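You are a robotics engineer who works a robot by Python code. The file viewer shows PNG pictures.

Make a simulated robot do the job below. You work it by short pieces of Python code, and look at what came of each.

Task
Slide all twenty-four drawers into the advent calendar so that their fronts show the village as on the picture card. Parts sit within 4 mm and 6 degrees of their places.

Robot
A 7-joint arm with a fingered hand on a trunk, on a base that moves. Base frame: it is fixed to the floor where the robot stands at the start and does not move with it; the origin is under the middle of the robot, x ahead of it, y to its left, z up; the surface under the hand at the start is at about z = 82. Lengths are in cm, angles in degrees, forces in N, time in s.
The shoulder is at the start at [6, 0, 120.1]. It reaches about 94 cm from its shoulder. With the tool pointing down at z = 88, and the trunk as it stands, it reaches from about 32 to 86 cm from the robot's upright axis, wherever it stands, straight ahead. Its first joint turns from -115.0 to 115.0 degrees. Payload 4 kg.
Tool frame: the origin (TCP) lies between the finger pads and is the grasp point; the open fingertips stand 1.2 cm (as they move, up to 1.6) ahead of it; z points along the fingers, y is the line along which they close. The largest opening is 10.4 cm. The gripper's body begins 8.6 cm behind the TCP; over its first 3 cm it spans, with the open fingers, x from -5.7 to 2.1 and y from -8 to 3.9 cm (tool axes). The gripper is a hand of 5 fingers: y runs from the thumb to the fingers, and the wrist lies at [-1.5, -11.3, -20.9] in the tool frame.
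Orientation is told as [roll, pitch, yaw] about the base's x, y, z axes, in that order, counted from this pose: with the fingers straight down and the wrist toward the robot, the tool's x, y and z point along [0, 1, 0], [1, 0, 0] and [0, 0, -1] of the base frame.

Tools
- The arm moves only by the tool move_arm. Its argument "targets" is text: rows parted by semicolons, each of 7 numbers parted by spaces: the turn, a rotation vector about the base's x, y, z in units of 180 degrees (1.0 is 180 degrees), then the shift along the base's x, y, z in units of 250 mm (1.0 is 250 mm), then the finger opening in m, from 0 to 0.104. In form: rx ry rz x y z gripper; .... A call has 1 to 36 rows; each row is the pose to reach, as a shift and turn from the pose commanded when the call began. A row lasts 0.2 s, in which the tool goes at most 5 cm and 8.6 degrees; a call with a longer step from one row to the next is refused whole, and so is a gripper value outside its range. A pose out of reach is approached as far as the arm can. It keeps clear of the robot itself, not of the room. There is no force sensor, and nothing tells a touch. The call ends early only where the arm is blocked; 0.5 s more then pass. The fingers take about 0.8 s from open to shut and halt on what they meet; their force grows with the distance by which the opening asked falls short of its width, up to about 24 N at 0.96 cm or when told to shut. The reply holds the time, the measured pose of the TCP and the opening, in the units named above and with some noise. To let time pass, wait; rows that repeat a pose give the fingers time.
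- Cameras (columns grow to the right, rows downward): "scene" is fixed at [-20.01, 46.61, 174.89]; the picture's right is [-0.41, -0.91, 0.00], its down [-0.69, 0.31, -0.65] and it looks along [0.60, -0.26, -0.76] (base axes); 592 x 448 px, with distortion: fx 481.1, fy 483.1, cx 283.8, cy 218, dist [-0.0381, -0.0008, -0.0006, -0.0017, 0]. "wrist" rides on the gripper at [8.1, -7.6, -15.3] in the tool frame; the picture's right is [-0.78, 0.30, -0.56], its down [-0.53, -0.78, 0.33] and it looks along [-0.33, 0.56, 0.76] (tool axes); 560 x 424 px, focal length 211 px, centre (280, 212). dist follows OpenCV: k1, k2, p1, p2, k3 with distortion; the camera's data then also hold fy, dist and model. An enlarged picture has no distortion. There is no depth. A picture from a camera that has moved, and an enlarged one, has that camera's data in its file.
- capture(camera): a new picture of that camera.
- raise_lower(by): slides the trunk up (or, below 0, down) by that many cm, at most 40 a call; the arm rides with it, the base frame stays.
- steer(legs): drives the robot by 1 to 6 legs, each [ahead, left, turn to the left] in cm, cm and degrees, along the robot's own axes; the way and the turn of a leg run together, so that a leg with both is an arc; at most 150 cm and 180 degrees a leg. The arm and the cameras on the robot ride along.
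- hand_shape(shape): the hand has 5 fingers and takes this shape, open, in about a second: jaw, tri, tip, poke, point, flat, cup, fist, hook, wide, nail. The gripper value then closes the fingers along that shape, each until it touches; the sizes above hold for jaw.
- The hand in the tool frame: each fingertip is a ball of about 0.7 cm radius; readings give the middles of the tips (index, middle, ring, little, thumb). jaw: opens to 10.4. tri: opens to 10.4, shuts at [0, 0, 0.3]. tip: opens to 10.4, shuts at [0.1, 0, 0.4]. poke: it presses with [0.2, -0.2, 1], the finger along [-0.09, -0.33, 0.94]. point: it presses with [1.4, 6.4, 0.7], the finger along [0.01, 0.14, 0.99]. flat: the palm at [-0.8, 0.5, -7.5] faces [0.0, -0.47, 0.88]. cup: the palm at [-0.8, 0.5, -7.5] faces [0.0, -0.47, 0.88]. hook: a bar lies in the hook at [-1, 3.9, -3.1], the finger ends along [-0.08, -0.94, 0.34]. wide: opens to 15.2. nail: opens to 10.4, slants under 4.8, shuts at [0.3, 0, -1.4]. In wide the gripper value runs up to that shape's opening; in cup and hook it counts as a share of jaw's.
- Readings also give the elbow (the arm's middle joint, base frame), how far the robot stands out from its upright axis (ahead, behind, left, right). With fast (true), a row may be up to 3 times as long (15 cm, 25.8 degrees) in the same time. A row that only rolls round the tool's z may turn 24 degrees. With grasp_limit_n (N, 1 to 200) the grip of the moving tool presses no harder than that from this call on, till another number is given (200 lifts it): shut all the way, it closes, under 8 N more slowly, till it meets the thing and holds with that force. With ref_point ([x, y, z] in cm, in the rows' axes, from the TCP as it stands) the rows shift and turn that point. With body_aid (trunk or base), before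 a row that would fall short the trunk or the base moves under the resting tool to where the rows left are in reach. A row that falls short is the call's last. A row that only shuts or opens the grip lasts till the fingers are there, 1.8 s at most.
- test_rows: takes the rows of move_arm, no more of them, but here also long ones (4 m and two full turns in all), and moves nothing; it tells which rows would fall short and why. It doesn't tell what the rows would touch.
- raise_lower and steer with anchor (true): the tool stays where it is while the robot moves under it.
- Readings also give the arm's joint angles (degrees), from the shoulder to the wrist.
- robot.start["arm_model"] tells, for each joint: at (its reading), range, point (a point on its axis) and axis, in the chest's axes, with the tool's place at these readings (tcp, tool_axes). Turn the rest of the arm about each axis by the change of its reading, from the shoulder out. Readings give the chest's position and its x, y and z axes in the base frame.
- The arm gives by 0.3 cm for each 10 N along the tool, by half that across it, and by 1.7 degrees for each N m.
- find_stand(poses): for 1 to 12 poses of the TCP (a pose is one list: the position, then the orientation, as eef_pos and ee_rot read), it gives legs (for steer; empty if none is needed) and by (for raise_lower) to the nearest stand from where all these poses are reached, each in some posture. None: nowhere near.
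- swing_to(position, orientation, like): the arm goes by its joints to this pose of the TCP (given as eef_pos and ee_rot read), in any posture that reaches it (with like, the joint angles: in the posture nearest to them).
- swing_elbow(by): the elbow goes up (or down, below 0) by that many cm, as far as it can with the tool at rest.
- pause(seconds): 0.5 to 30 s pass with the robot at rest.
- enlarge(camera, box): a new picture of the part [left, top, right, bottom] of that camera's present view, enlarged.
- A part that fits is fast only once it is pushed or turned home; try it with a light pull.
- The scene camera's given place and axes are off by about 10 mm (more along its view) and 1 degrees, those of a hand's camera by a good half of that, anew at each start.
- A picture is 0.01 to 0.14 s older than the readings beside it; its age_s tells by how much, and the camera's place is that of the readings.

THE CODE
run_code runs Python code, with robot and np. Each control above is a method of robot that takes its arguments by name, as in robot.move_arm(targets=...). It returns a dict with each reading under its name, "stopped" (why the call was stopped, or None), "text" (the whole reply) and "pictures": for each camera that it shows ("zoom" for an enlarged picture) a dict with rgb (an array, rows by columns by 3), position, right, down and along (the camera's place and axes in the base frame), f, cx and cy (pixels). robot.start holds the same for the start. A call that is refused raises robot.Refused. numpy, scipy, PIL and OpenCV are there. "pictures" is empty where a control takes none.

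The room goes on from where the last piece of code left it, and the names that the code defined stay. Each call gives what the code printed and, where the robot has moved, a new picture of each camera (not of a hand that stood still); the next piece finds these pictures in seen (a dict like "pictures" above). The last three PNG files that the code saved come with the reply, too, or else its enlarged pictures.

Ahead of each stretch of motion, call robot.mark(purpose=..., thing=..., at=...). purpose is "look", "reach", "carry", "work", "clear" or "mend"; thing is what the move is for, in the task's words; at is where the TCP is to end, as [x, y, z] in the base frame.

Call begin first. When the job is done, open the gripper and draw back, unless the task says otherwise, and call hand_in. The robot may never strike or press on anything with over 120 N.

Request:
begin()

```text
The code runs in /workdir/runs/start0.
t: 0.0
eef_pos: [41.7, -21.38, 115.78]
ee_rot: [0.0, 0.2, 0.0]
gripper_width: 10.37
shape: jaw
fingertips: [[0.56, 5.8, 0.33], [-1.18, 5.87, 0.42], [-2.78, 5.95, 0.0], [-4.32, 5.73, -1.88], [0.04, -5.92, 0.18]]
joint angles: [56.9, 7.0, 14.4, 116.8, 41.5, 35.2, -73.0]
elbow: [8.37, -3.39, 154.68]
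trunk travel left (down, up): [-78.1, 20.9]
robot x, y, heading: [0.32, 0.03, 0.1]
stands out: [49.2, 27.6, 27.6, 28.4]
chest position: [0.06, 0.02, 121.21]
chest axes: [[1.0, 0.0, -0.0007], [0.0, 1.0, -0.0001], [0.0007, 0.0001, 1.0]]
at 0 s; pictures: scene, wrist
```

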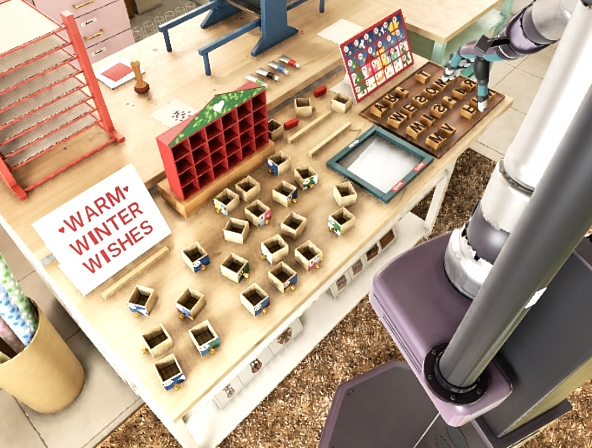

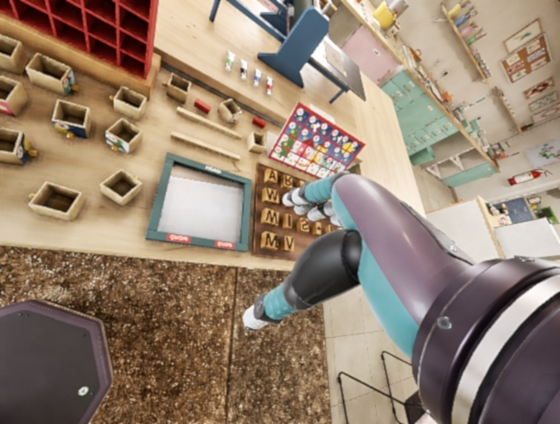

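```python
import json
print(robot.start.keys())
for k,v in robot.start.items():
    if k!='pictures': print(k, v)
for c,p in robot.start['pictures'].items():
    print(c,{k:v for k,v in p.items() if k!='rgb'})
from PIL import Image
import os
print(os.getcwd(), os.listdir('.'))
def save(p,name,scale=1):
    im=Image.fromarray(np.asarray(p['rgb']).astype(np.uint8))
    if scale!=1: im=im.resize((int(im.width*scale),int(im.height*scale)),Image.LANCZOS)
    im.save(name)
r=robot.enlarge(camera='scene',box=[325,0,425,110]); z=r['pictures']['zoom']; print(z['rgb'].shape,{k:v for k,v in z.items() if k!='rgb'}); save(z,'card.png')
r=robot.enlarge(camera='scene',box=[145,75,305,225]); z=r['pictures']['zoom']; save(z,'cal.png')
r=robot.enlarge(camera='scene',box=[110,140,380,400]); z=r['pictures']['zoom']; save(z,'dr.png')
```

```text
dict_keys(['stopped', 'text', 't', 'eef_pos', 'ee_rot', 'gripper_width', 'shape', 'fingertips', 'joint angles', 'elbow', 'trunk travel left (down, up)', 'robot x, y, heading', 'stands out', 'chest position', 'chest axes', 'pictures', 'arm_model'])
stopped None
text t: 0.0
eef_pos: [41.7, -21.38, 115.78]
ee_rot: [0.0, 0.2, 0.0]
gripper_width: 10.37
shape: jaw
fingertips: [[0.56, 5.8, 0.33], [-1.18, 5.87, 0.42], [-2.78, 5.95, 0.0], [-4.32, 5.73, -1.88], [0.04, -5.92, 0.18]]
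joint angles: [56.9, 7.0, 14.4, 116.8, 41.5, 35.2, -73.0]
elbow: [8.37, -3.39, 154.68]
trunk travel left (down, up): [-78.1, 20.9]
robot x, y, heading: [0.32, 0.03, 0.1]
stands out: [49.2, 27.6, 27.6, 28.4]
chest position: [0.06, 0.02, 121.21]
chest axes: [[1.0, 0.0, -0.0007], [0.0, 1.0, -0.0001], [0.0007, 0.0001, 1.0]]
t 0.0
eef_pos [41.7, -21.38, 115.78]
ee_rot [0.0, 0.2, 0.0]
gripper_width 10.37
shape jaw
fingertips [[0.56, 5.8, 0.33], [-1.18, 5.87, 0.42], [-2.78, 5.95, 0.0], [-4.32, 5.73, -1.88], [0.04, -5.92, 0.18]]
joint angles [56.9, 7.0, 14.4, 116.8, 41.5, 35.2, -73.0]
elbow [8.37, -3.39, 154.68]
trunk travel left (down, up) [-78.1, 20.9]
robot x, y, heading [0.32, 0.03, 0.1]
stands out [49.2, 27.6, 27.6, 28.4]
chest position [0.06, 0.02, 121.21]
chest axes [[1.0, 0.0, -0.0007], [0.0, 1.0, -0.0001], [0.0007, 0.0001, 1.0]]
arm_model {'at': [56.86, 6.96, 14.4, 116.8, 41.46, 35.17, -73.0], 'range': [[-112.0, 112.0], [-18.0, 155.0], [-147.0, 147.0], [2.0, 152.0], [-164.0, 164.0], [-115.0, 115.0], [-172.0, 172.0]], 'point': [[5.93, -0.01, -11.08], [5.92, -0.01, -1.08], [6.61, -1.07, 9.34], [8.21, -3.56, 33.66], [15.22, -9.73, 27.48], [30.11, -22.86, 14.34], [34.32, -22.87, 8.75]], 'axis': [[0.0007, 0.0001, -1.0], [0.8373, 0.5467, 0.0006], [0.0655, -0.1015, 0.9927], [0.6761, 0.7362, 0.0306], [0.6256, -0.5515, -0.5518], [0.7645, 0.292, 0.5747], [0.6011, -0.0008, -0.7992]], 'slides': [False, False, False, False, False, False, False], 'tcp': [41.44, -21.38, -6.59], 'tool_axes': [[0.0008, 1.0, -0.0004], [1.0, -0.0008, -0.0009], [-0.0009, -0.0004, -1.0]]}
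scene {'position': array([-20.01,  46.61, 174.89]), 'right': array([-0.4058, -0.914 ,  0.    ]), 'down': array([-0.6927,  0.3075, -0.6524]), 'along': array([ 0.5963, -0.2647, -0.7578]), 'f': 481.1, 'cx': 283.8, 'cy': 218.0, 'fy': 483.1, 'dist': array([-0.0381, -0.0008, -0.0006, -0.0017,  0.    ]), 'model': 'radial', 'age_s': 0.094}
wrist {'position': array([ 34.  , -13.13, 130.89]), 'right': array([ 0.2972, -0.7762,  0.5561]), 'down': array([-0.778 , -0.5345, -0.3302]), 'along': array([ 0.5534, -0.3345, -0.7627]), 'f': 210.9, 'cx': 280.0, 'cy': 212.0, 'age_s': 0.096}
/workdir/runs/start0 ['now.json', '.link', '.new', '.mark', '.shown', 'printed.txt', 'pics']
(450, 592, 3) {'position': array([-20.01,  46.61, 174.89]), 'right': array([-0.4058, -0.914 ,  0.    ]), 'down': array([-0.6927,  0.3075, -0.6524]), 'along': array([ 0.5963, -0.2647, -0.7578]), 'f': 1937.7, 'cx': -75.6, 'cy': 884.3, 'age_s': 0.094}
at 0 s; pictures: card.png, cal.png, dr.png
```

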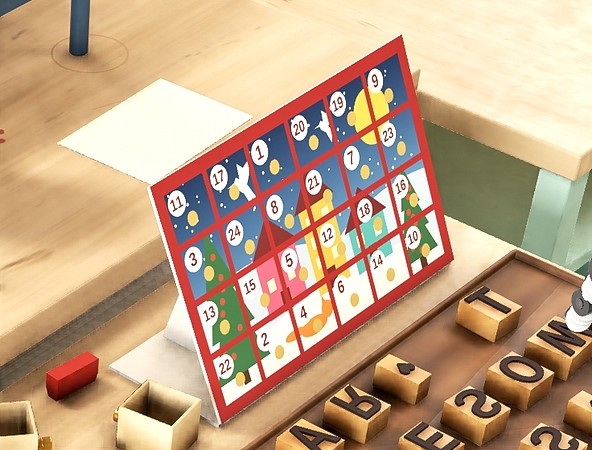

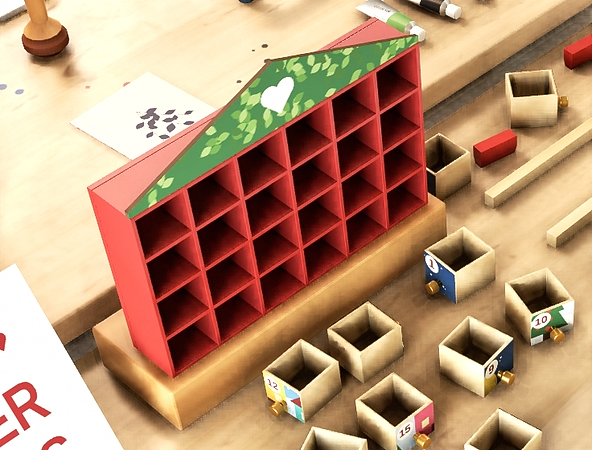

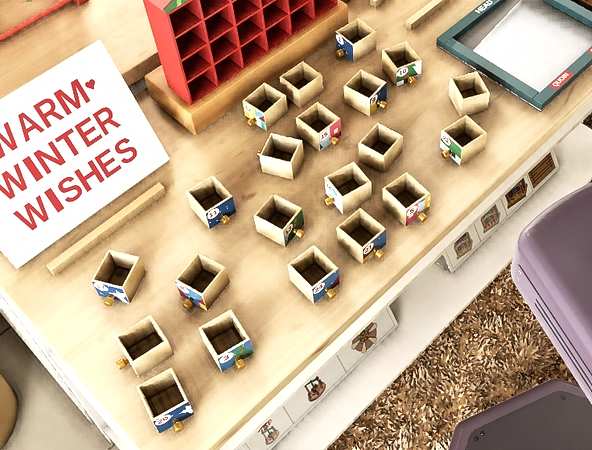

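```python
Z={}
def zoom(cam,box,name,scale=2):
    r=robot.enlarge(camera=cam,box=box); z=r['pictures']['zoom']; Z[name]=z; save(z,name+'.png',scale); return z
zoom('scene',[120,270,240,395],'a')
zoom('scene',[170,215,330,330],'b')
zoom('scene',[205,145,365,255],'c')
```

```text
at 0 s; pictures: a.png, b.png, c.png
```

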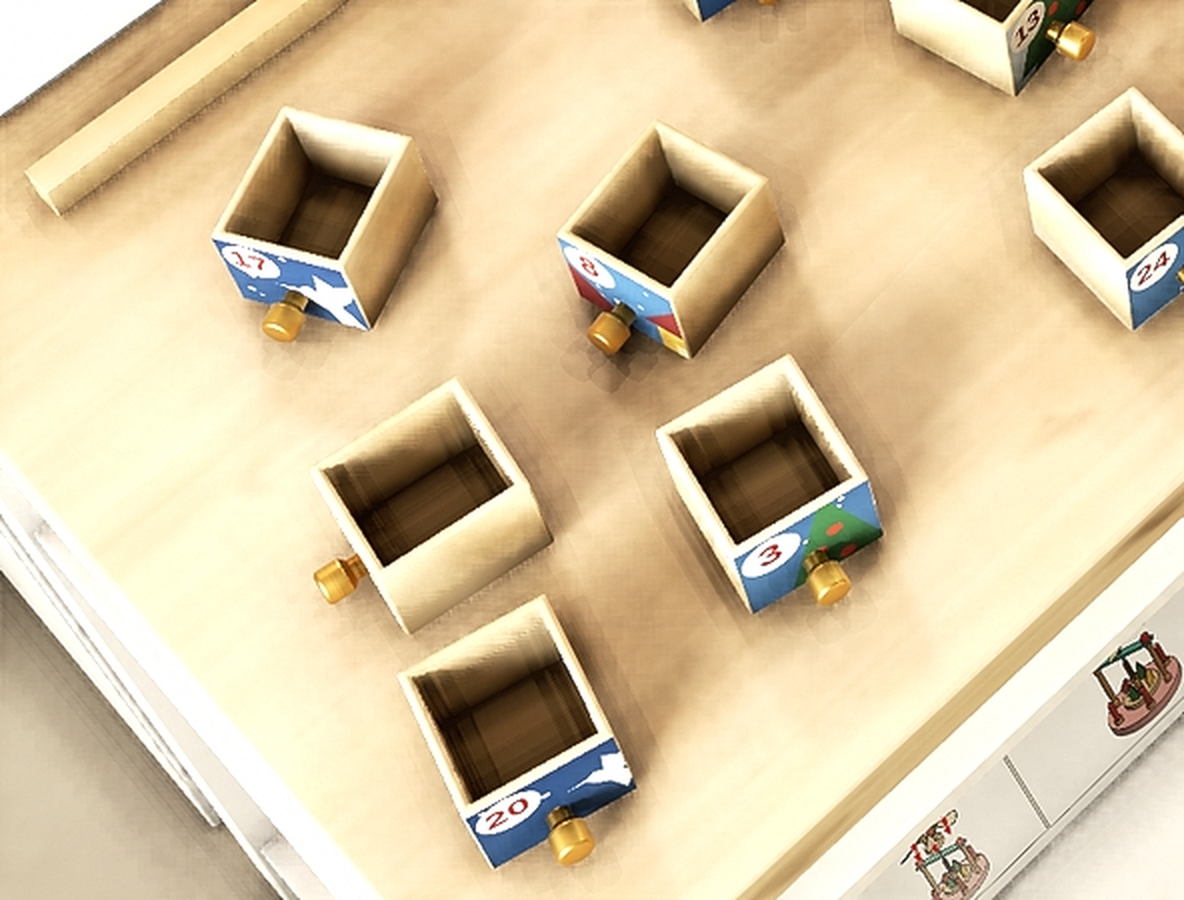

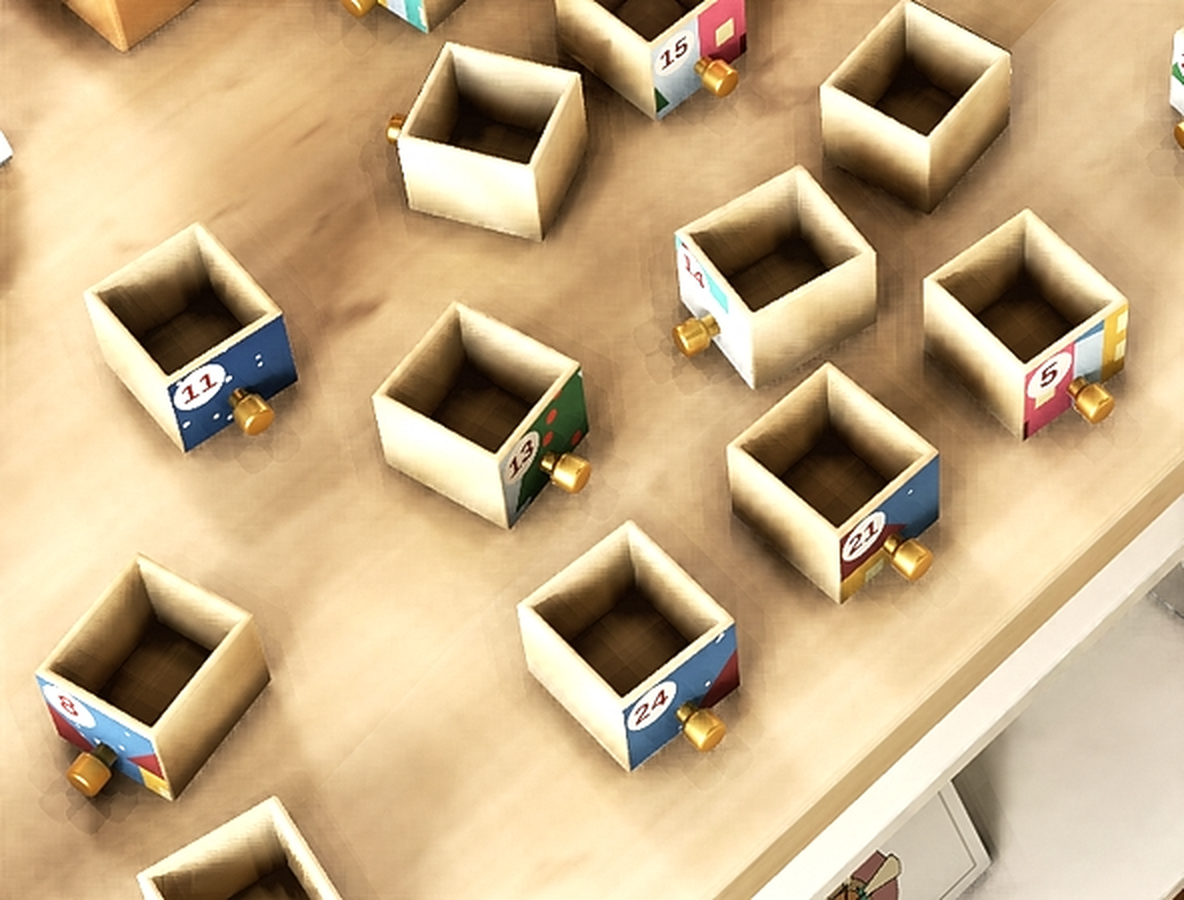

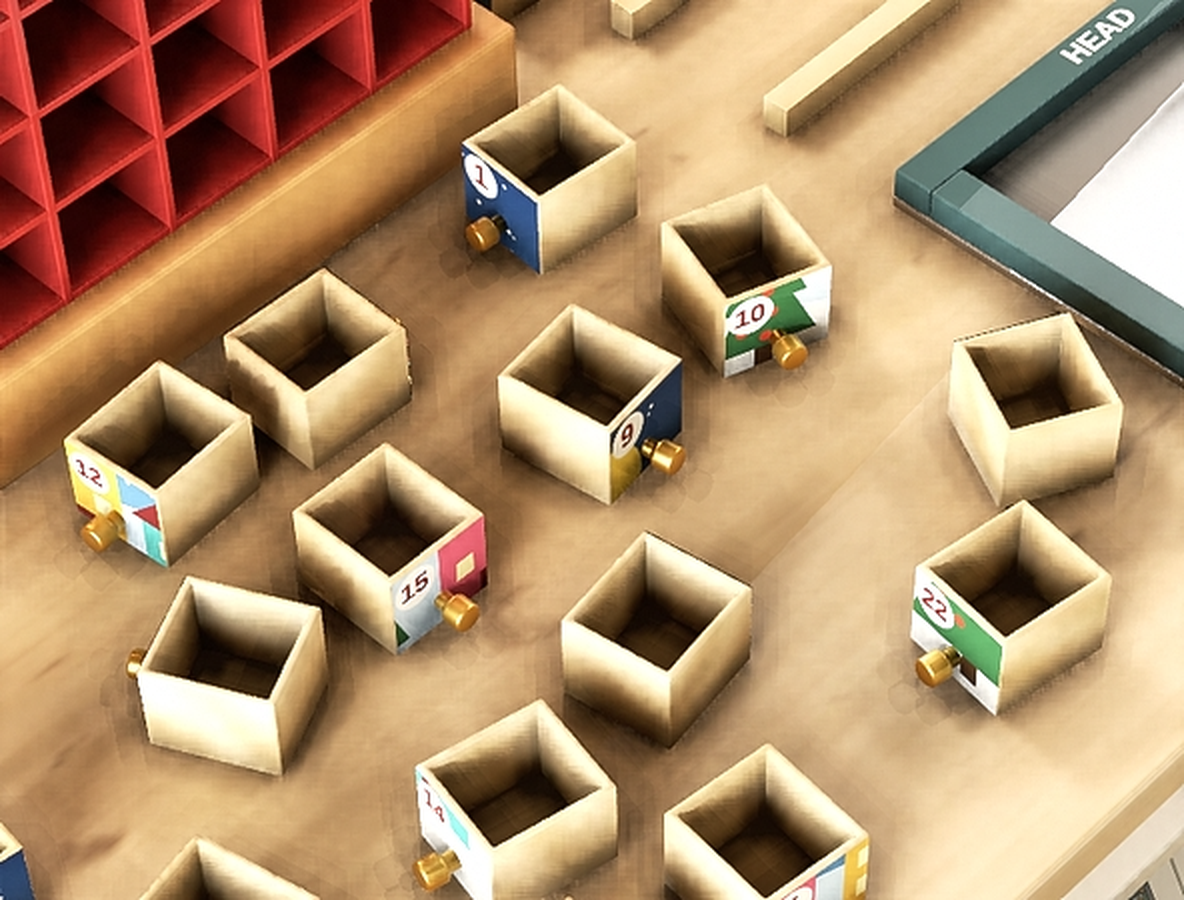

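```python
zoom('scene',[255,80,365,165],'d')
zoom('wrist',[0,20,160,230],'e')
zoom('wrist',[140,50,300,180],'f')
```

```text
at 0 s; pictures: d.png, e.png, f.png
```

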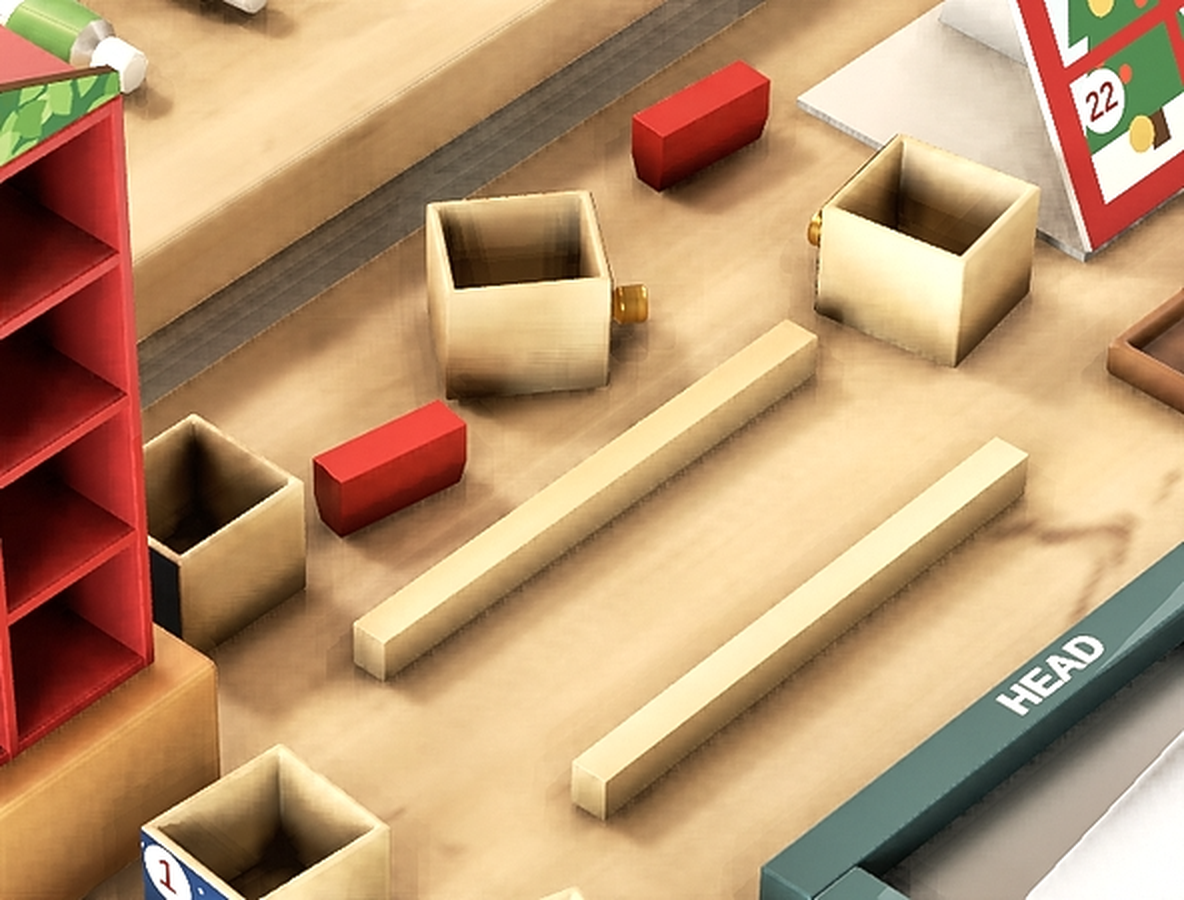

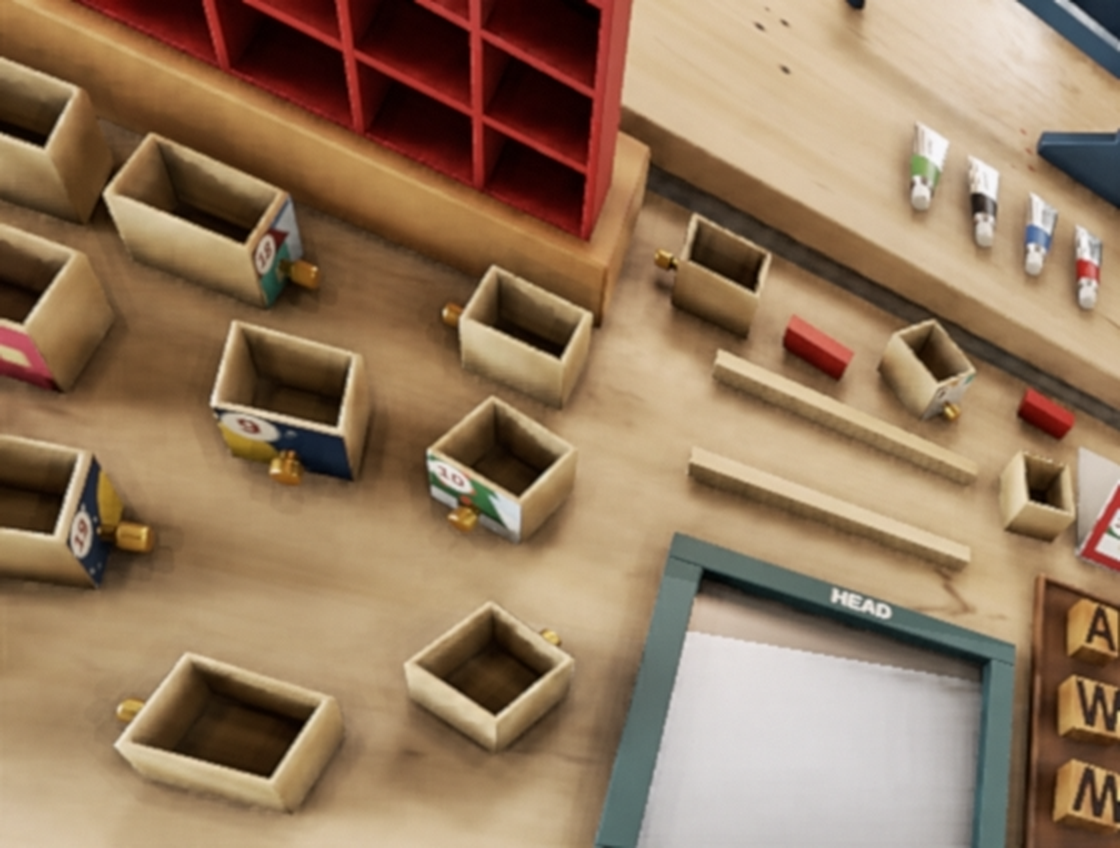

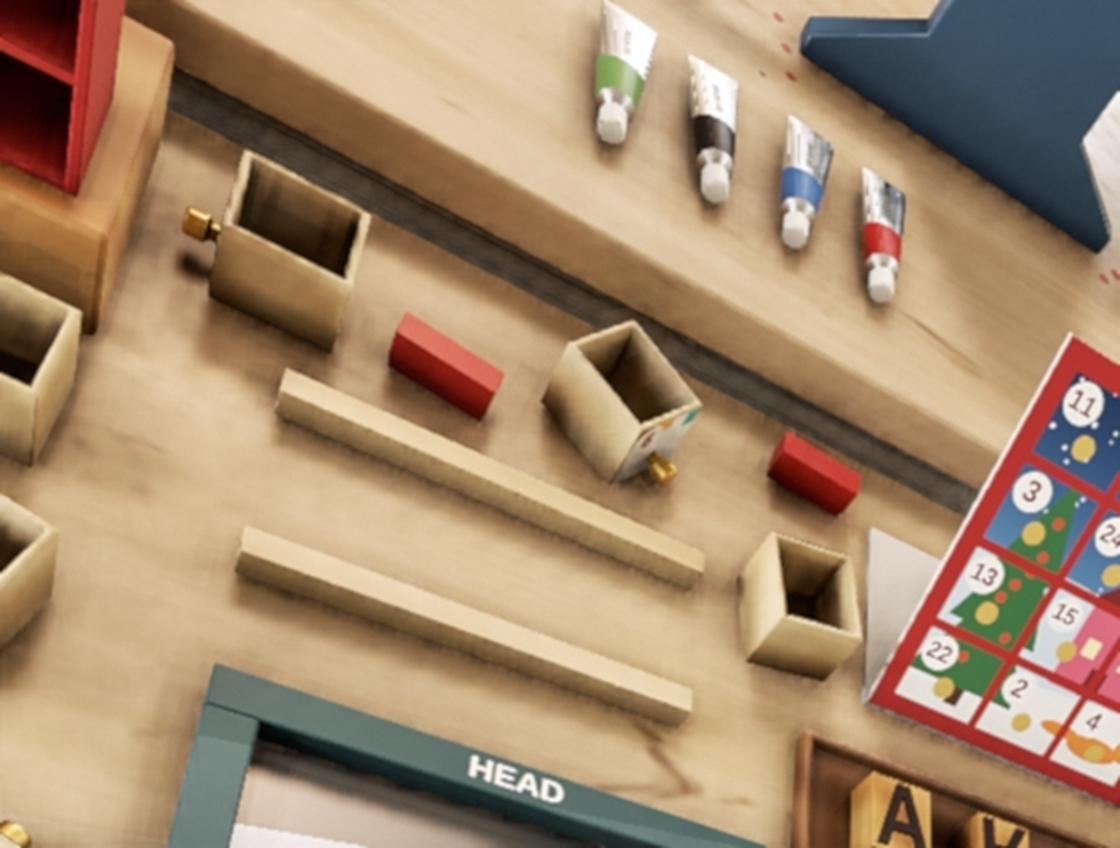

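```python
import time, cv2
from scipy.spatial.transform import Rotation as Rot
from scipy.optimize import least_squares
np.set_printoptions(precision=2,suppress=True,linewidth=160)
def camR(p): return np.array([p['right'],p['down'],p['along']])
def ray(p,u,v,s=2):
    u=(u+0.5)/s-0.5; v=(v+0.5)/s-0.5
    d=np.array([(u-p['cx'])/p['f'],(v-p['cy'])/p['f'],1.0])@camR(p)
    return np.array(p['position']),d/np.linalg.norm(d)
def onz(p,u,v,z,s=2):
    o,d=ray(p,u,v,s); return o+d*(z-o[2])/d[2]
def tri(rays):
    A=np.zeros((3,3));b=np.zeros(3)
    for o,d in rays:
        M=np.eye(3)-np.outer(d,d);A+=M;b+=M@o
    P=np.linalg.solve(A,b); return P,[np.linalg.norm(np.cross(P-o,d)) for o,d in rays]
for k in Z: print(k,Z[k]['rgb'].shape,Z[k]['f'],Z[k]['cx'],Z[k]['cy'])
# drawer 9 corners
for a,b in [((611,426),(211,404)),((682,358),(348,445)),((573,304),(361,355)),((498,375),(232,321)),((611,502),(233,456))]:
    print(tri([ray(Z['c'],*a),ray(Z['e'],*b)]))
print('frame corner',tri([ray(Z['c'],895,170),ray(Z['e'],676,533)]))
for pts in [[(213,236),(344,263),(411,136),(287,107)],[(466,812),(614,738),(544,595),(399,675)],[(735,556),(868,480),(789,354),(656,432)]]:
    P=[onz(Z['a'],*q,86) for q in pts]; print(np.array(P),[np.linalg.norm(P[i]-P[i-1]) for i in range(4)])
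zoom('scene',[150,120,230,215],'calL'); zoom('scene',[205,80,285,185],'calR')
```

```text
a (450, 592, 3) 1717.9 668.8 -185.1
b (450, 592, 3) 1774.4 420.7 24.0
c (450, 592, 3) 1776.3 291.1 291.5
d (450, 592, 3) 2542.6 156.2 729.3
e (424, 560, 3) 425.8 565.3 387.7
f (424, 560, 3) 687.8 475.7 528.4
(array([54.04, 12.67, 88.29]), [np.float64(0.05120506876644992), np.float64(0.051205068766455565)])
(array([56.06,  9.  , 87.94]), [np.float64(0.21270196321169857), np.float64(0.21270196321170112)])
(array([60.03, 11.42, 88.09]), [np.float64(0.04376544054287167), np.float64(0.04376544054287485)])
(array([58.02, 15.09, 87.98]), [np.float64(0.05779773222059861), np.float64(0.05779773222059379)])
(array([54.05, 12.71, 84.62]), [np.float64(0.048671951770354126), np.float64(0.04867195177038006)])
frame corner (array([62.28, -2.45, 87.04]), [np.float64(0.2527954209672671), np.float64(0.2527954209672783)])
[[41.82 55.65 86.  ]
 [39.34 52.32 86.  ]
 [42.86 49.44 86.  ]
 [45.41 52.64 86.  ]] [np.float64(4.689277660860645), np.float64(4.156532737584201), np.float64(4.545039477180155), np.float64(4.097350254457711)]
[[21.72 53.22 86.  ]
 [22.09 49.09 86.  ]
 [26.81 49.72 86.  ]
 [26.16 53.92 86.  ]] [np.float64(4.493047562240961), np.float64(4.1436310569298165), np.float64(4.760058774665518), np.float64(4.252348832807328)]
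[[25.78 44.57 86.  ]
 [26.46 40.46 86.  ]
 [31.15 41.26 86.  ]
 [30.32 45.49 86.  ]] [np.float64(4.629580070140262), np.float64(4.167612604068704), np.float64(4.758986307771552), np.float64(4.306462733142344)]
at 0 s; pictures: calL.png, calR.png
```

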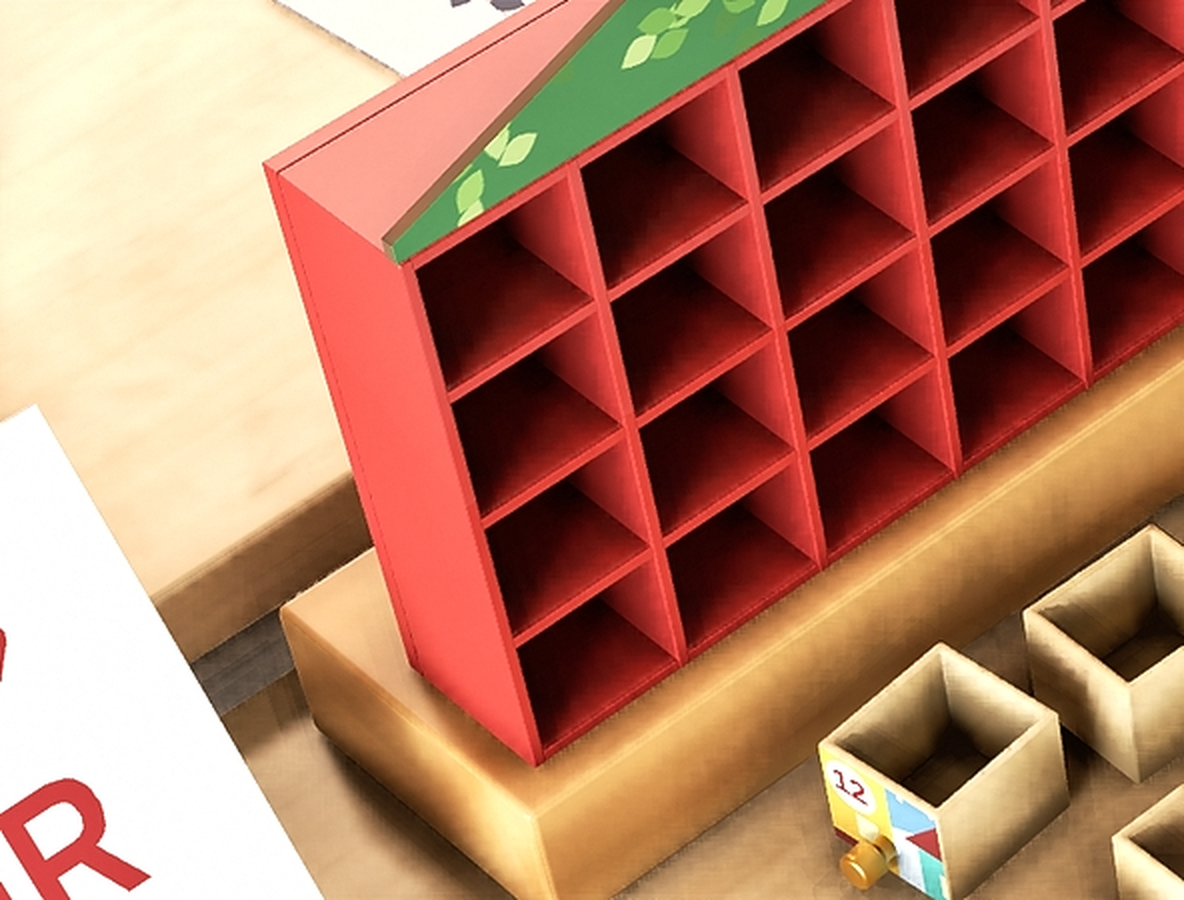

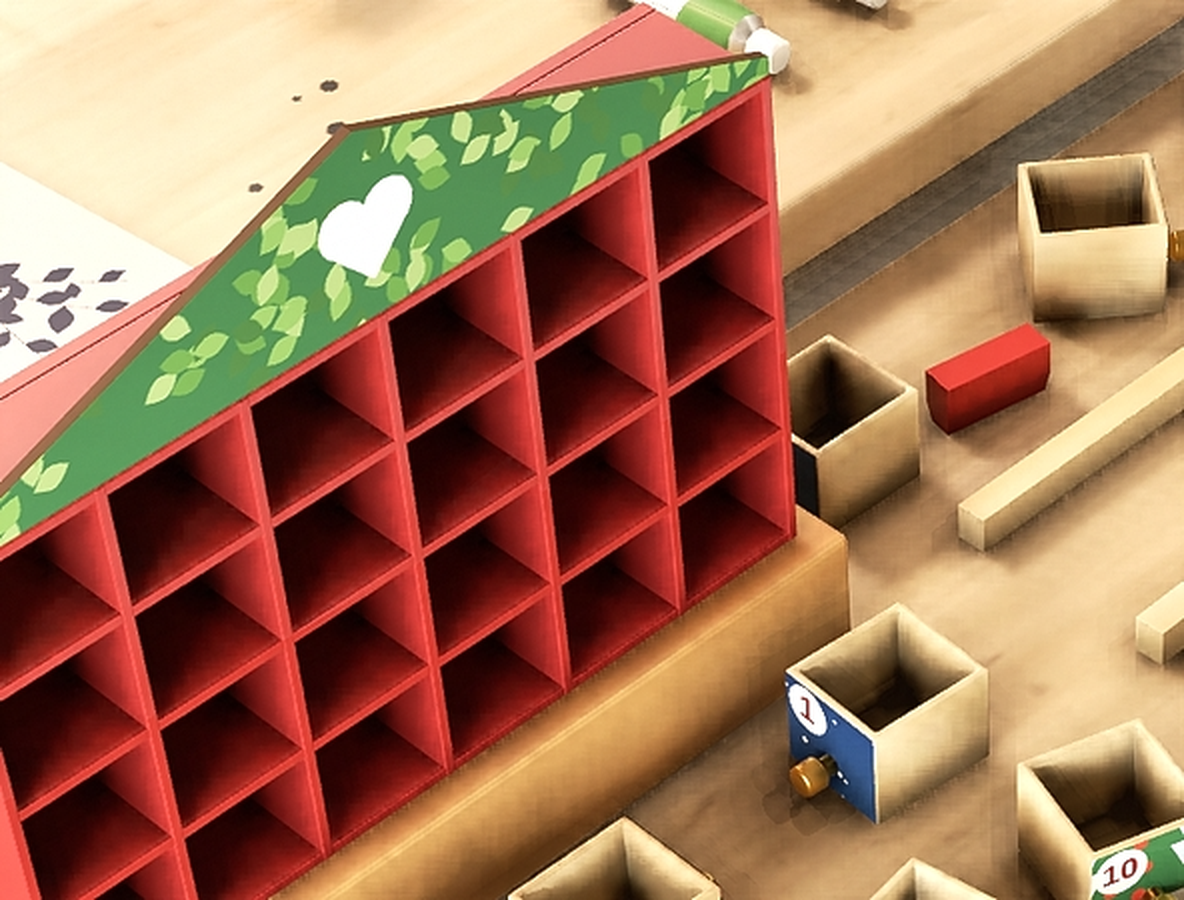

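```python
zoom('scene',[430,0,570,120],'hand'); zoom('wrist',[220,150,420,350],'handw'); zoom('scene',[340,10,420,105],'card')
```

```text
at 0 s; pictures: hand.png, handw.png, card.png
```

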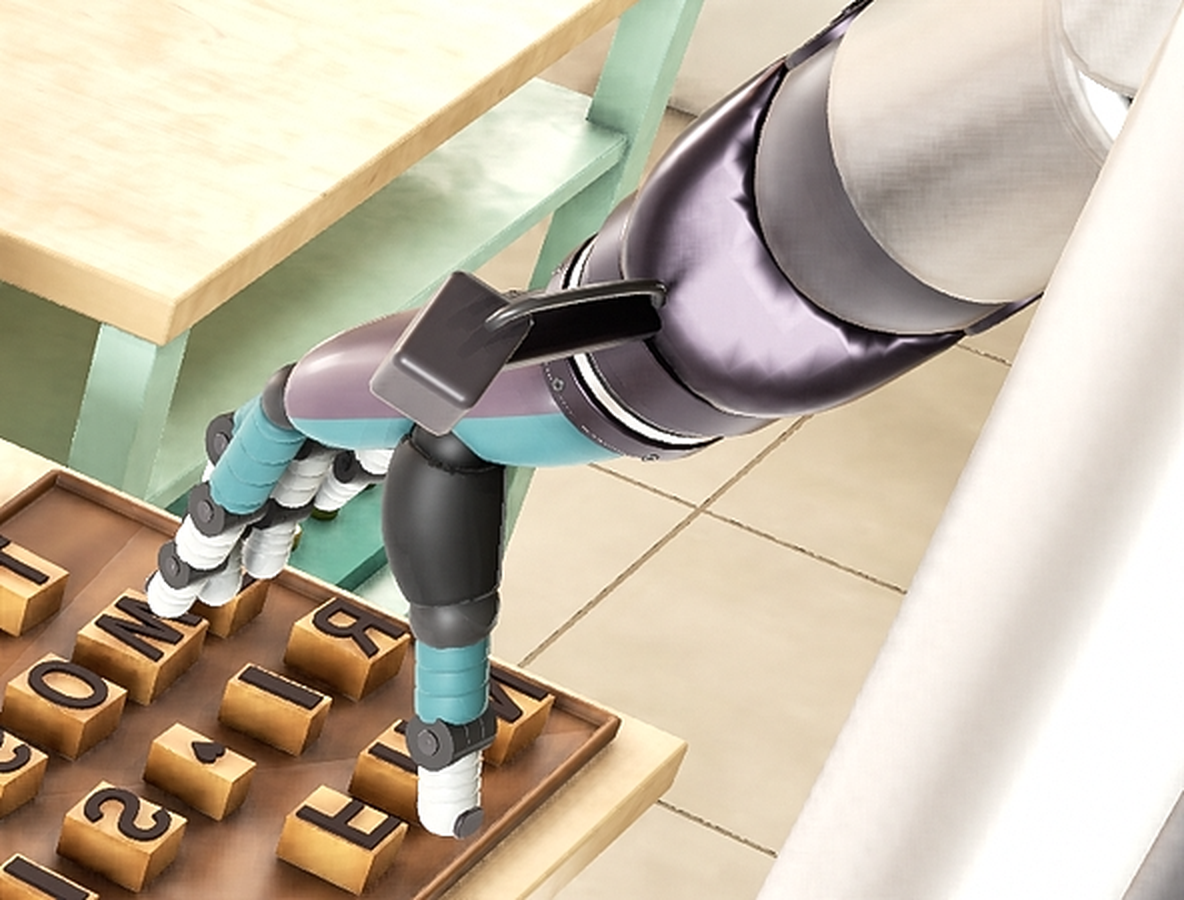

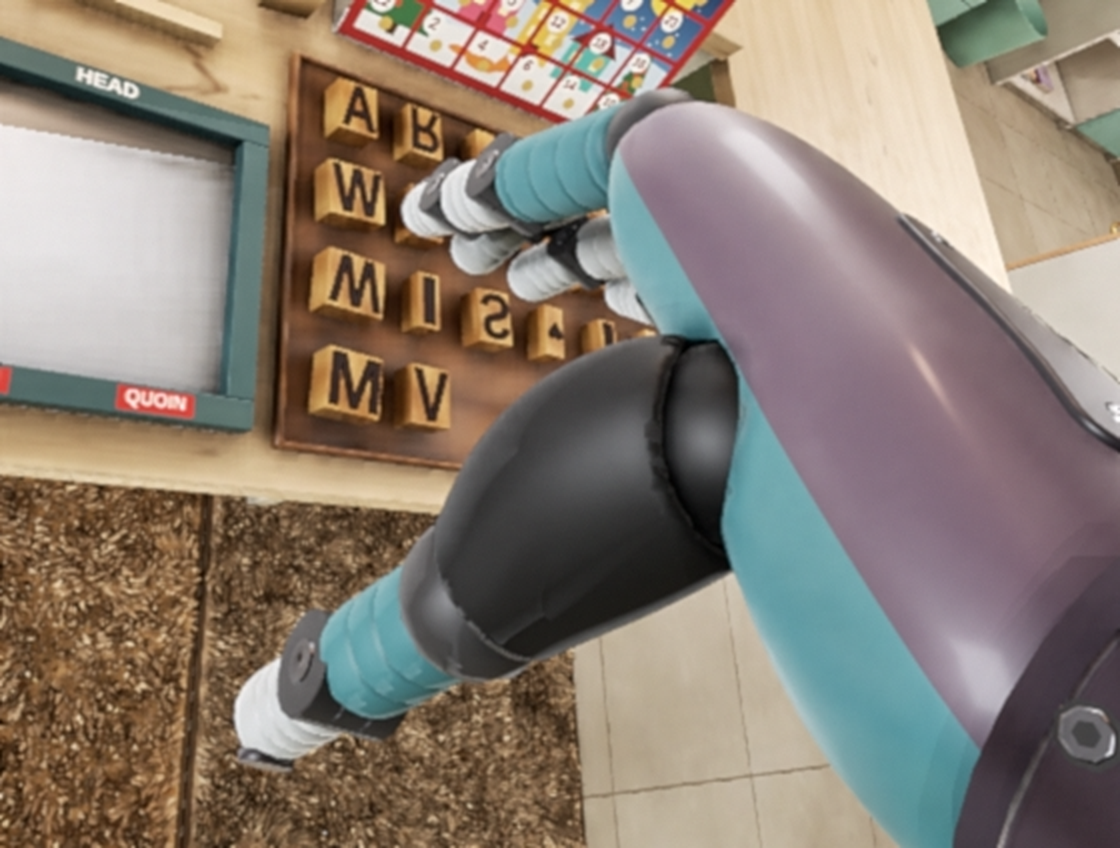

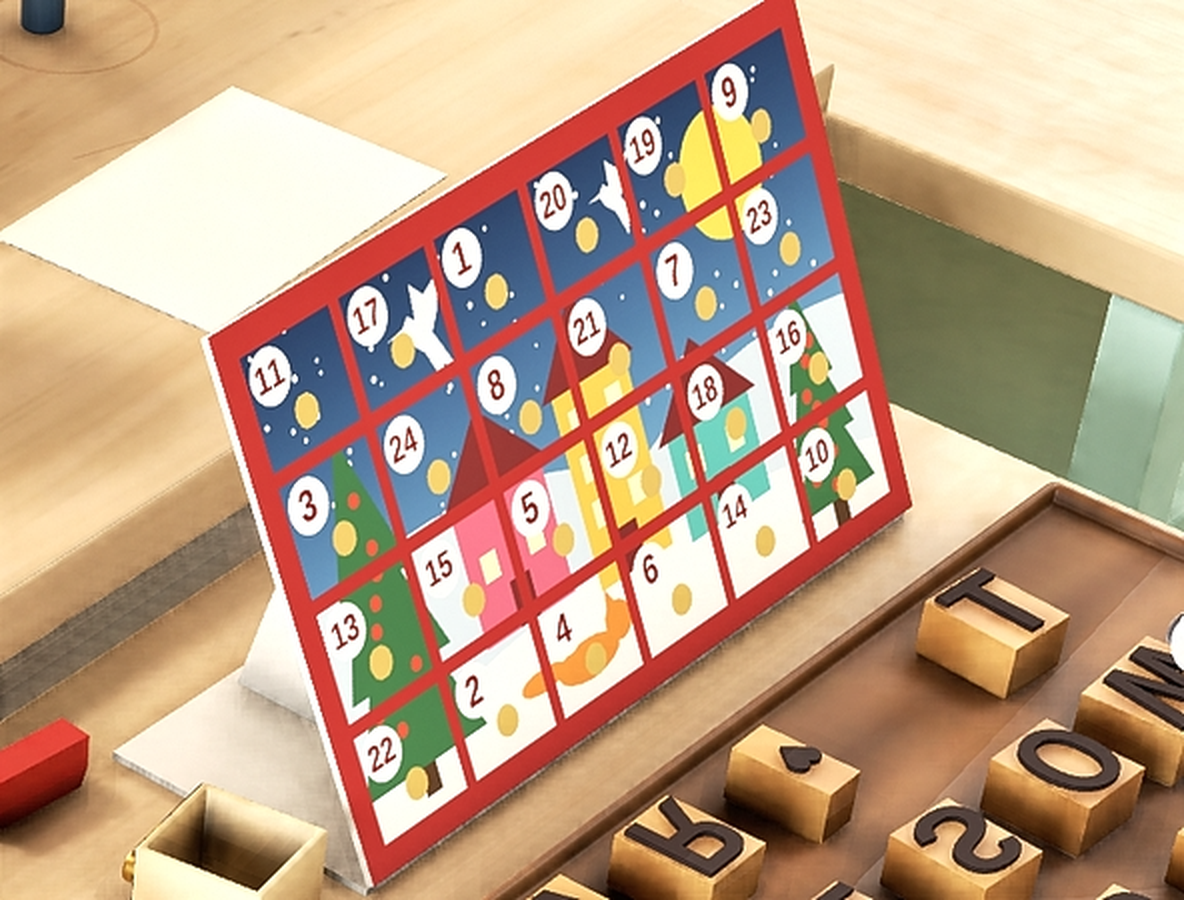

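```python
CARD=[[11,17,1,20,19,9],[3,24,8,21,7,23],[13,15,5,12,18,16],[22,2,4,6,14,10]]
OBS={
'a':{17:dict(FL=(213,236),FR=(344,263),BR=(411,136),BL=(287,107),fr=(369,329),br=(438,201),fl=(245,299)),
 8:dict(FL=(558,236),FR=(671,291),BR=(768,178),BL=(657,122),fr=(690,357),br=(785,241)),
 'U1':dict(FL=(311,469),FR=(381,572),BR=(526,482),BL=(456,378),fr=(410,634),br=(552,541)),
 3:dict(FL=(735,556),FR=(868,480),BR=(789,354),BL=(656,432),fl=(753,612),fr=(883,535)),
 20:dict(FL=(466,812),FR=(614,738),BR=(544,595),BL=(399,675),fl=(494,867),fr=(636,789))},
'b':{11:dict(FL=(167,381),FR=(284,313),BR=(196,223),BL=(84,291),fl=(186,451),fr=(298,382)),
 13:dict(FL=(499,457),FR=(582,368),BR=(457,302),BL=(373,396),fl=(509,528),fr=(590,433),bl=(385,464)),
 24:dict(FL=(623,706),FR=(736,620),BR=(630,520),BL=(517,604),fl=(631,770),fr=(739,685)),
 21:dict(FL=(840,535),FR=(939,452),BR=(828,361),BL=(726,446),fl=(841,603),fr=(939,520)),
 5:dict(FL=(1027,371),FR=(1129,298),BR=(1027,208),BL=(924,280),fl=(1023,440),fr=(1125,366)),
 14:dict(FL=(675,233),FR=(752,317),BR=(876,252),BL=(800,165),fr=(754,388),br=(875,320)),
 'U2':dict(FL=(447,43),FR=(397,141),BR=(535,171),BL=(581,71),fr=(408,208),br=(542,240))},
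'c':{19:dict(FL=(752,587),FR=(646,532),BR=(561,621),BL=(671,678),bl=(670,746),fl=(750,655)),
 12:dict(FL=(64,438),FR=(158,496),BR=(252,418),BL=(160,361),fr=(166,567),br=(259,486)),
 18:dict(FL=(405,327),FR=(324,268),BR=(223,338),BL=(307,397),bl=(313,468),fl=(411,396)),
 15:dict(FL=(390,579),FR=(485,515),BR=(386,444),BL=(293,510),fl=(397,653),fr=(488,586)),
 9:dict(FL=(611,426),FR=(682,358),BR=(573,304),BL=(498,375),fl=(611,502)),
 1:dict(FL=(461,146),FR=(538,201),BR=(636,139),BL=(559,85),fr=(541,273),br=(637,212)),
 10:dict(FL=(724,297),FR=(832,263),BR=(766,185),BL=(661,220),fl=(725,377),fr=(828,338)),
 22:dict(FL=(915,567),FR=(1002,641),BR=(1110,573),BL=(1023,500),fr=(997,713),br=(1104,644)),
 'U3':dict(FL=(1066,313),FR=(952,342),BR=(1009,432),BL=(1123,403),br=(1001,506),bl=(1113,476))},
'd':{'U4':dict(FR=(181,561),BR=(304,480),BL=(193,414),br=(305,587)),
 6:dict(FL=(611,279),FR=(589,190),BR=(426,204),BL=(444,293),bl=(447,398),fl=(608,385)),
 'U5':dict(FL=(898,134),FR=(822,207),BR=(963,262),BL=(1039,185),fr=(816,310),br=(955,365),bl=(1031,288))},
'e':{9:dict(FL=(211,404),FR=(348,445),BR=(361,355),BL=(232,321),fr=(352,478),fl=(233,456)),
 10:dict(FL=(427,450),FR=(520,503),BR=(577,448),BL=(493,397),fr=(519,541)),
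 1:dict(FL=(497,266),FR=(458,322),BR=(560,367),BL=(593,311),br=(561,407)),
 22:dict(FL=(187,653),FR=(115,743),BR=(281,786),BL=(336,697),br=(291,812)),
 'U3':dict(FL=(574,659),FR=(492,603),BR=(405,666),BL=(495,721),bl=(495,751)),
 18:dict(FL=(251,252),FR=(288,193),BR=(151,133),BL=(104,192),fl=(268,306)),
 19:dict(FL=(54,554),FR=(92,453),fl=(98,587))},
'f':{'U4':dict(FL=(247,151),FR=(221,223),BR=(348,287),BL=(370,213),br=(331,349),fr=(210,292)),
 6:dict(FL=(640,429),FR=(701,403),BR=(634,320),BL=(570,343),fl=(614,481),bl=(543,400)),
 'U5':dict(FL=(850,556),FR=(776,533),BR=(760,622),BL=(837,649),bl=(825,678),br=(746,658))}}
# calendar divider crossings (col index 0..6 from left, row index 0..4 from bottom)
CALO={'calL':{(1,3):(601,295),(2,3):(754,203),(3,3):(902,108),(1,2):(629,423),(2,2):(780,327),(3,2):(923,237),(4,2):(1061,149),(1,1):(657,546),(2,1):(801,448),(3,1):(941,357),(4,1):(1075,267),(1,4):(574,162),(2,4):(731,67),(0,4):(408,262),(0,0):(541,760),(1,0):(682,662),(2,0):(822,565),(3,0):(958,472),(4,0):(1088,383)},
 'calR':{(5,3):(653,280),(4,3):(528,357),(3,3):(400,438),(5,2):(663,395),(4,2):(543,474),(5,1):(673,504),(4,1):(555,584),(3,1):(434,666),(5,4):(644,159),(4,4):(516,233),(6,4):(767,80),(6,0):(792,535),(5,0):(681,610),(4,0):(567,690)},
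 'e':{(5,0):(480,190),(4,0):(360,133),(3,0):(222,66),(5,1):(477,112),(4,1):(347,48),(5,2):(475,29),(6,0):(586,236)}}
def Rz(a): return Rot.from_euler('z',a,degrees=True).as_matrix()
R0=np.array([[0,1,0],[1,0,0],[0,0,-1.]]).T
def toolR(e): return Rot.from_euler('xyz',e,degrees=True).as_matrix()@R0
def proj(p,P,corr=None):
    R=camR(p); o=np.array(p['position'],float)
    if corr is not None:
        o=o+corr[:3]@R; R=Rot.from_rotvec(np.radians(corr[3:])).as_matrix().T@R
    Q=(np.atleast_2d(P)-o)@R.T
    return np.c_[p['cx']+p['f']*Q[:,0]/Q[:,2],p['cy']+p['f']*Q[:,1]/Q[:,2]]
def corner(n,W,D,H):
    return np.array([0 if n[0] in 'Ff' else D, W/2 if n[1] in 'Ll' else -W/2, H if n[0].isupper() else 0])
ids=[];init=[]
for k in 'abcd':
    for i,o in OBS[k].items():
        fr=onz(Z[k],*o['FR'],86); br=onz(Z[k],*o['BR'],86); yaw=np.degrees(np.arctan2(*(br-fr)[1::-1]))
        c=fr+Rz(yaw)@[0,2.1,0]; ids.append(i); init+= [c[0],c[1],yaw]
def res(x):
    cs,cw=x[:6],x[6:12]; zt,W,D,H=x[12:16]; cx,cy,cz,cyaw,px,pz=x[16:22]; d=x[22:].reshape(-1,3); r=[]
    for k,oo in OBS.items():
        c=cw if k in 'ef' else cs
        for i,o in oo.items():
            q=d[ids.index(i)]; P=np.array([[q[0],q[1],zt]+Rz(q[2])@corner(n,W,D,H) for n in o])
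            r.append((proj(Z[k],P,c)-((np.array(list(o.values()))+.5)/2-.5)).ravel())
    for k,o in CALO.items():
        P=np.array([[cx,cy,cz]+Rz(cyaw)@[0,(3-a)*px,b*pz] for a,b in o])
        r.append((proj(Z[k],P,cw if k=='e' else cs)-((np.array(list(o.values()))+.5)/2-.5)).ravel())
    # fingertips
    Rt=toolR(robot.start['ee_rot']); T=np.array(robot.start['eef_pos']); ft=np.array(robot.start['fingertips'])@Rt.T+T
    r.append(((proj(Z['hand'],ft[[0,4]],cs)-np.array([[171,592],[449,806]])/2)/4).ravel())
    r.append(cs/[.7,.7,1.2,.7,.7,.7]); r.append(cw/[.4,.4,.6,.4,.4,.4])
    return np.concatenate(r)
x0=np.r_[np.zeros(12),82,4.2,4.7,3.7,72,23,86,0,4.8,4.3,init]
s=least_squares(res,x0,loss='soft_l1'); x=s.x
sd=np.sqrt(np.diag(np.linalg.inv(s.jac.T@s.jac)))
print('rms',np.sqrt(np.mean(s.fun**2)),np.abs(s.fun).max())
print(x[:6],sd[:6]);print(x[6:12],sd[6:12]);print(x[12:16],sd[12:16]);print(x[16:22],sd[16:22]); print(s.fun[-16:-12]*4)
for i,q in zip(ids,x[22:].reshape(-1,3)): print(i,q)
X1=x.copy()
zoom('scene',[165,165,200,200],'cz')
```

```text
rms 1.2292638839656438 12.1786829386308
[ 0.28 -0.23 -0.08 -0.55 -0.65  0.94] [0.66 0.4  0.99 0.13 0.27 0.33]
[ 0.47 -0.29 -0.33 -0.43  0.82 -0.65] [0.38 0.25 0.68 0.27 0.24 0.37]
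[81.94  4.26  4.72  3.64] [0.92 0.06 0.07 0.06]
[69.76 23.73 87.06 21.73  4.92  4.3 ] [0.91 0.52 0.85 0.44 0.07 0.06]
[-0.08 -0.62  0.38 -2.22]
17 [ 40.93  55.4  -39.82]
8 [ 36.25  46.4  -55.13]
U1 [ 31.52  55.67 -76.41]
3 [26.29 43.89  9.86]
20 [22.12 52.63  7.22]
11 [46.65 39.13 15.75]
13 [40.22 31.17 33.16]
24 [30.45 30.63 18.14]
21 [33.13 22.73 20.87]
5 [35.96 15.01 16.03]
14 [ 42.82  24.36 -79.91]
U2 [  53.83   30.06 -131.51]
19 [ 48.98  12.92 119.97]
12 [ 61.16  29.3  -63.52]
18 [ 65.05  18.4  110.77]
15 [53.04 20.63 20.88]
9 [56.46 11.37 29.89]
1 [ 68.87  11.49 -72.72]
10 [59.35  4.9   2.71]
22 [ 43.57   6.03 -76.54]
U3 [ 53.97  -1.55 174.59]
U4 [ 82.11   7.85 -68.89]
6 [88.28 -9.6  72.41]
U5 [  87.74  -17.87 -149.25]
at 0 s; pictures: cz.png
```

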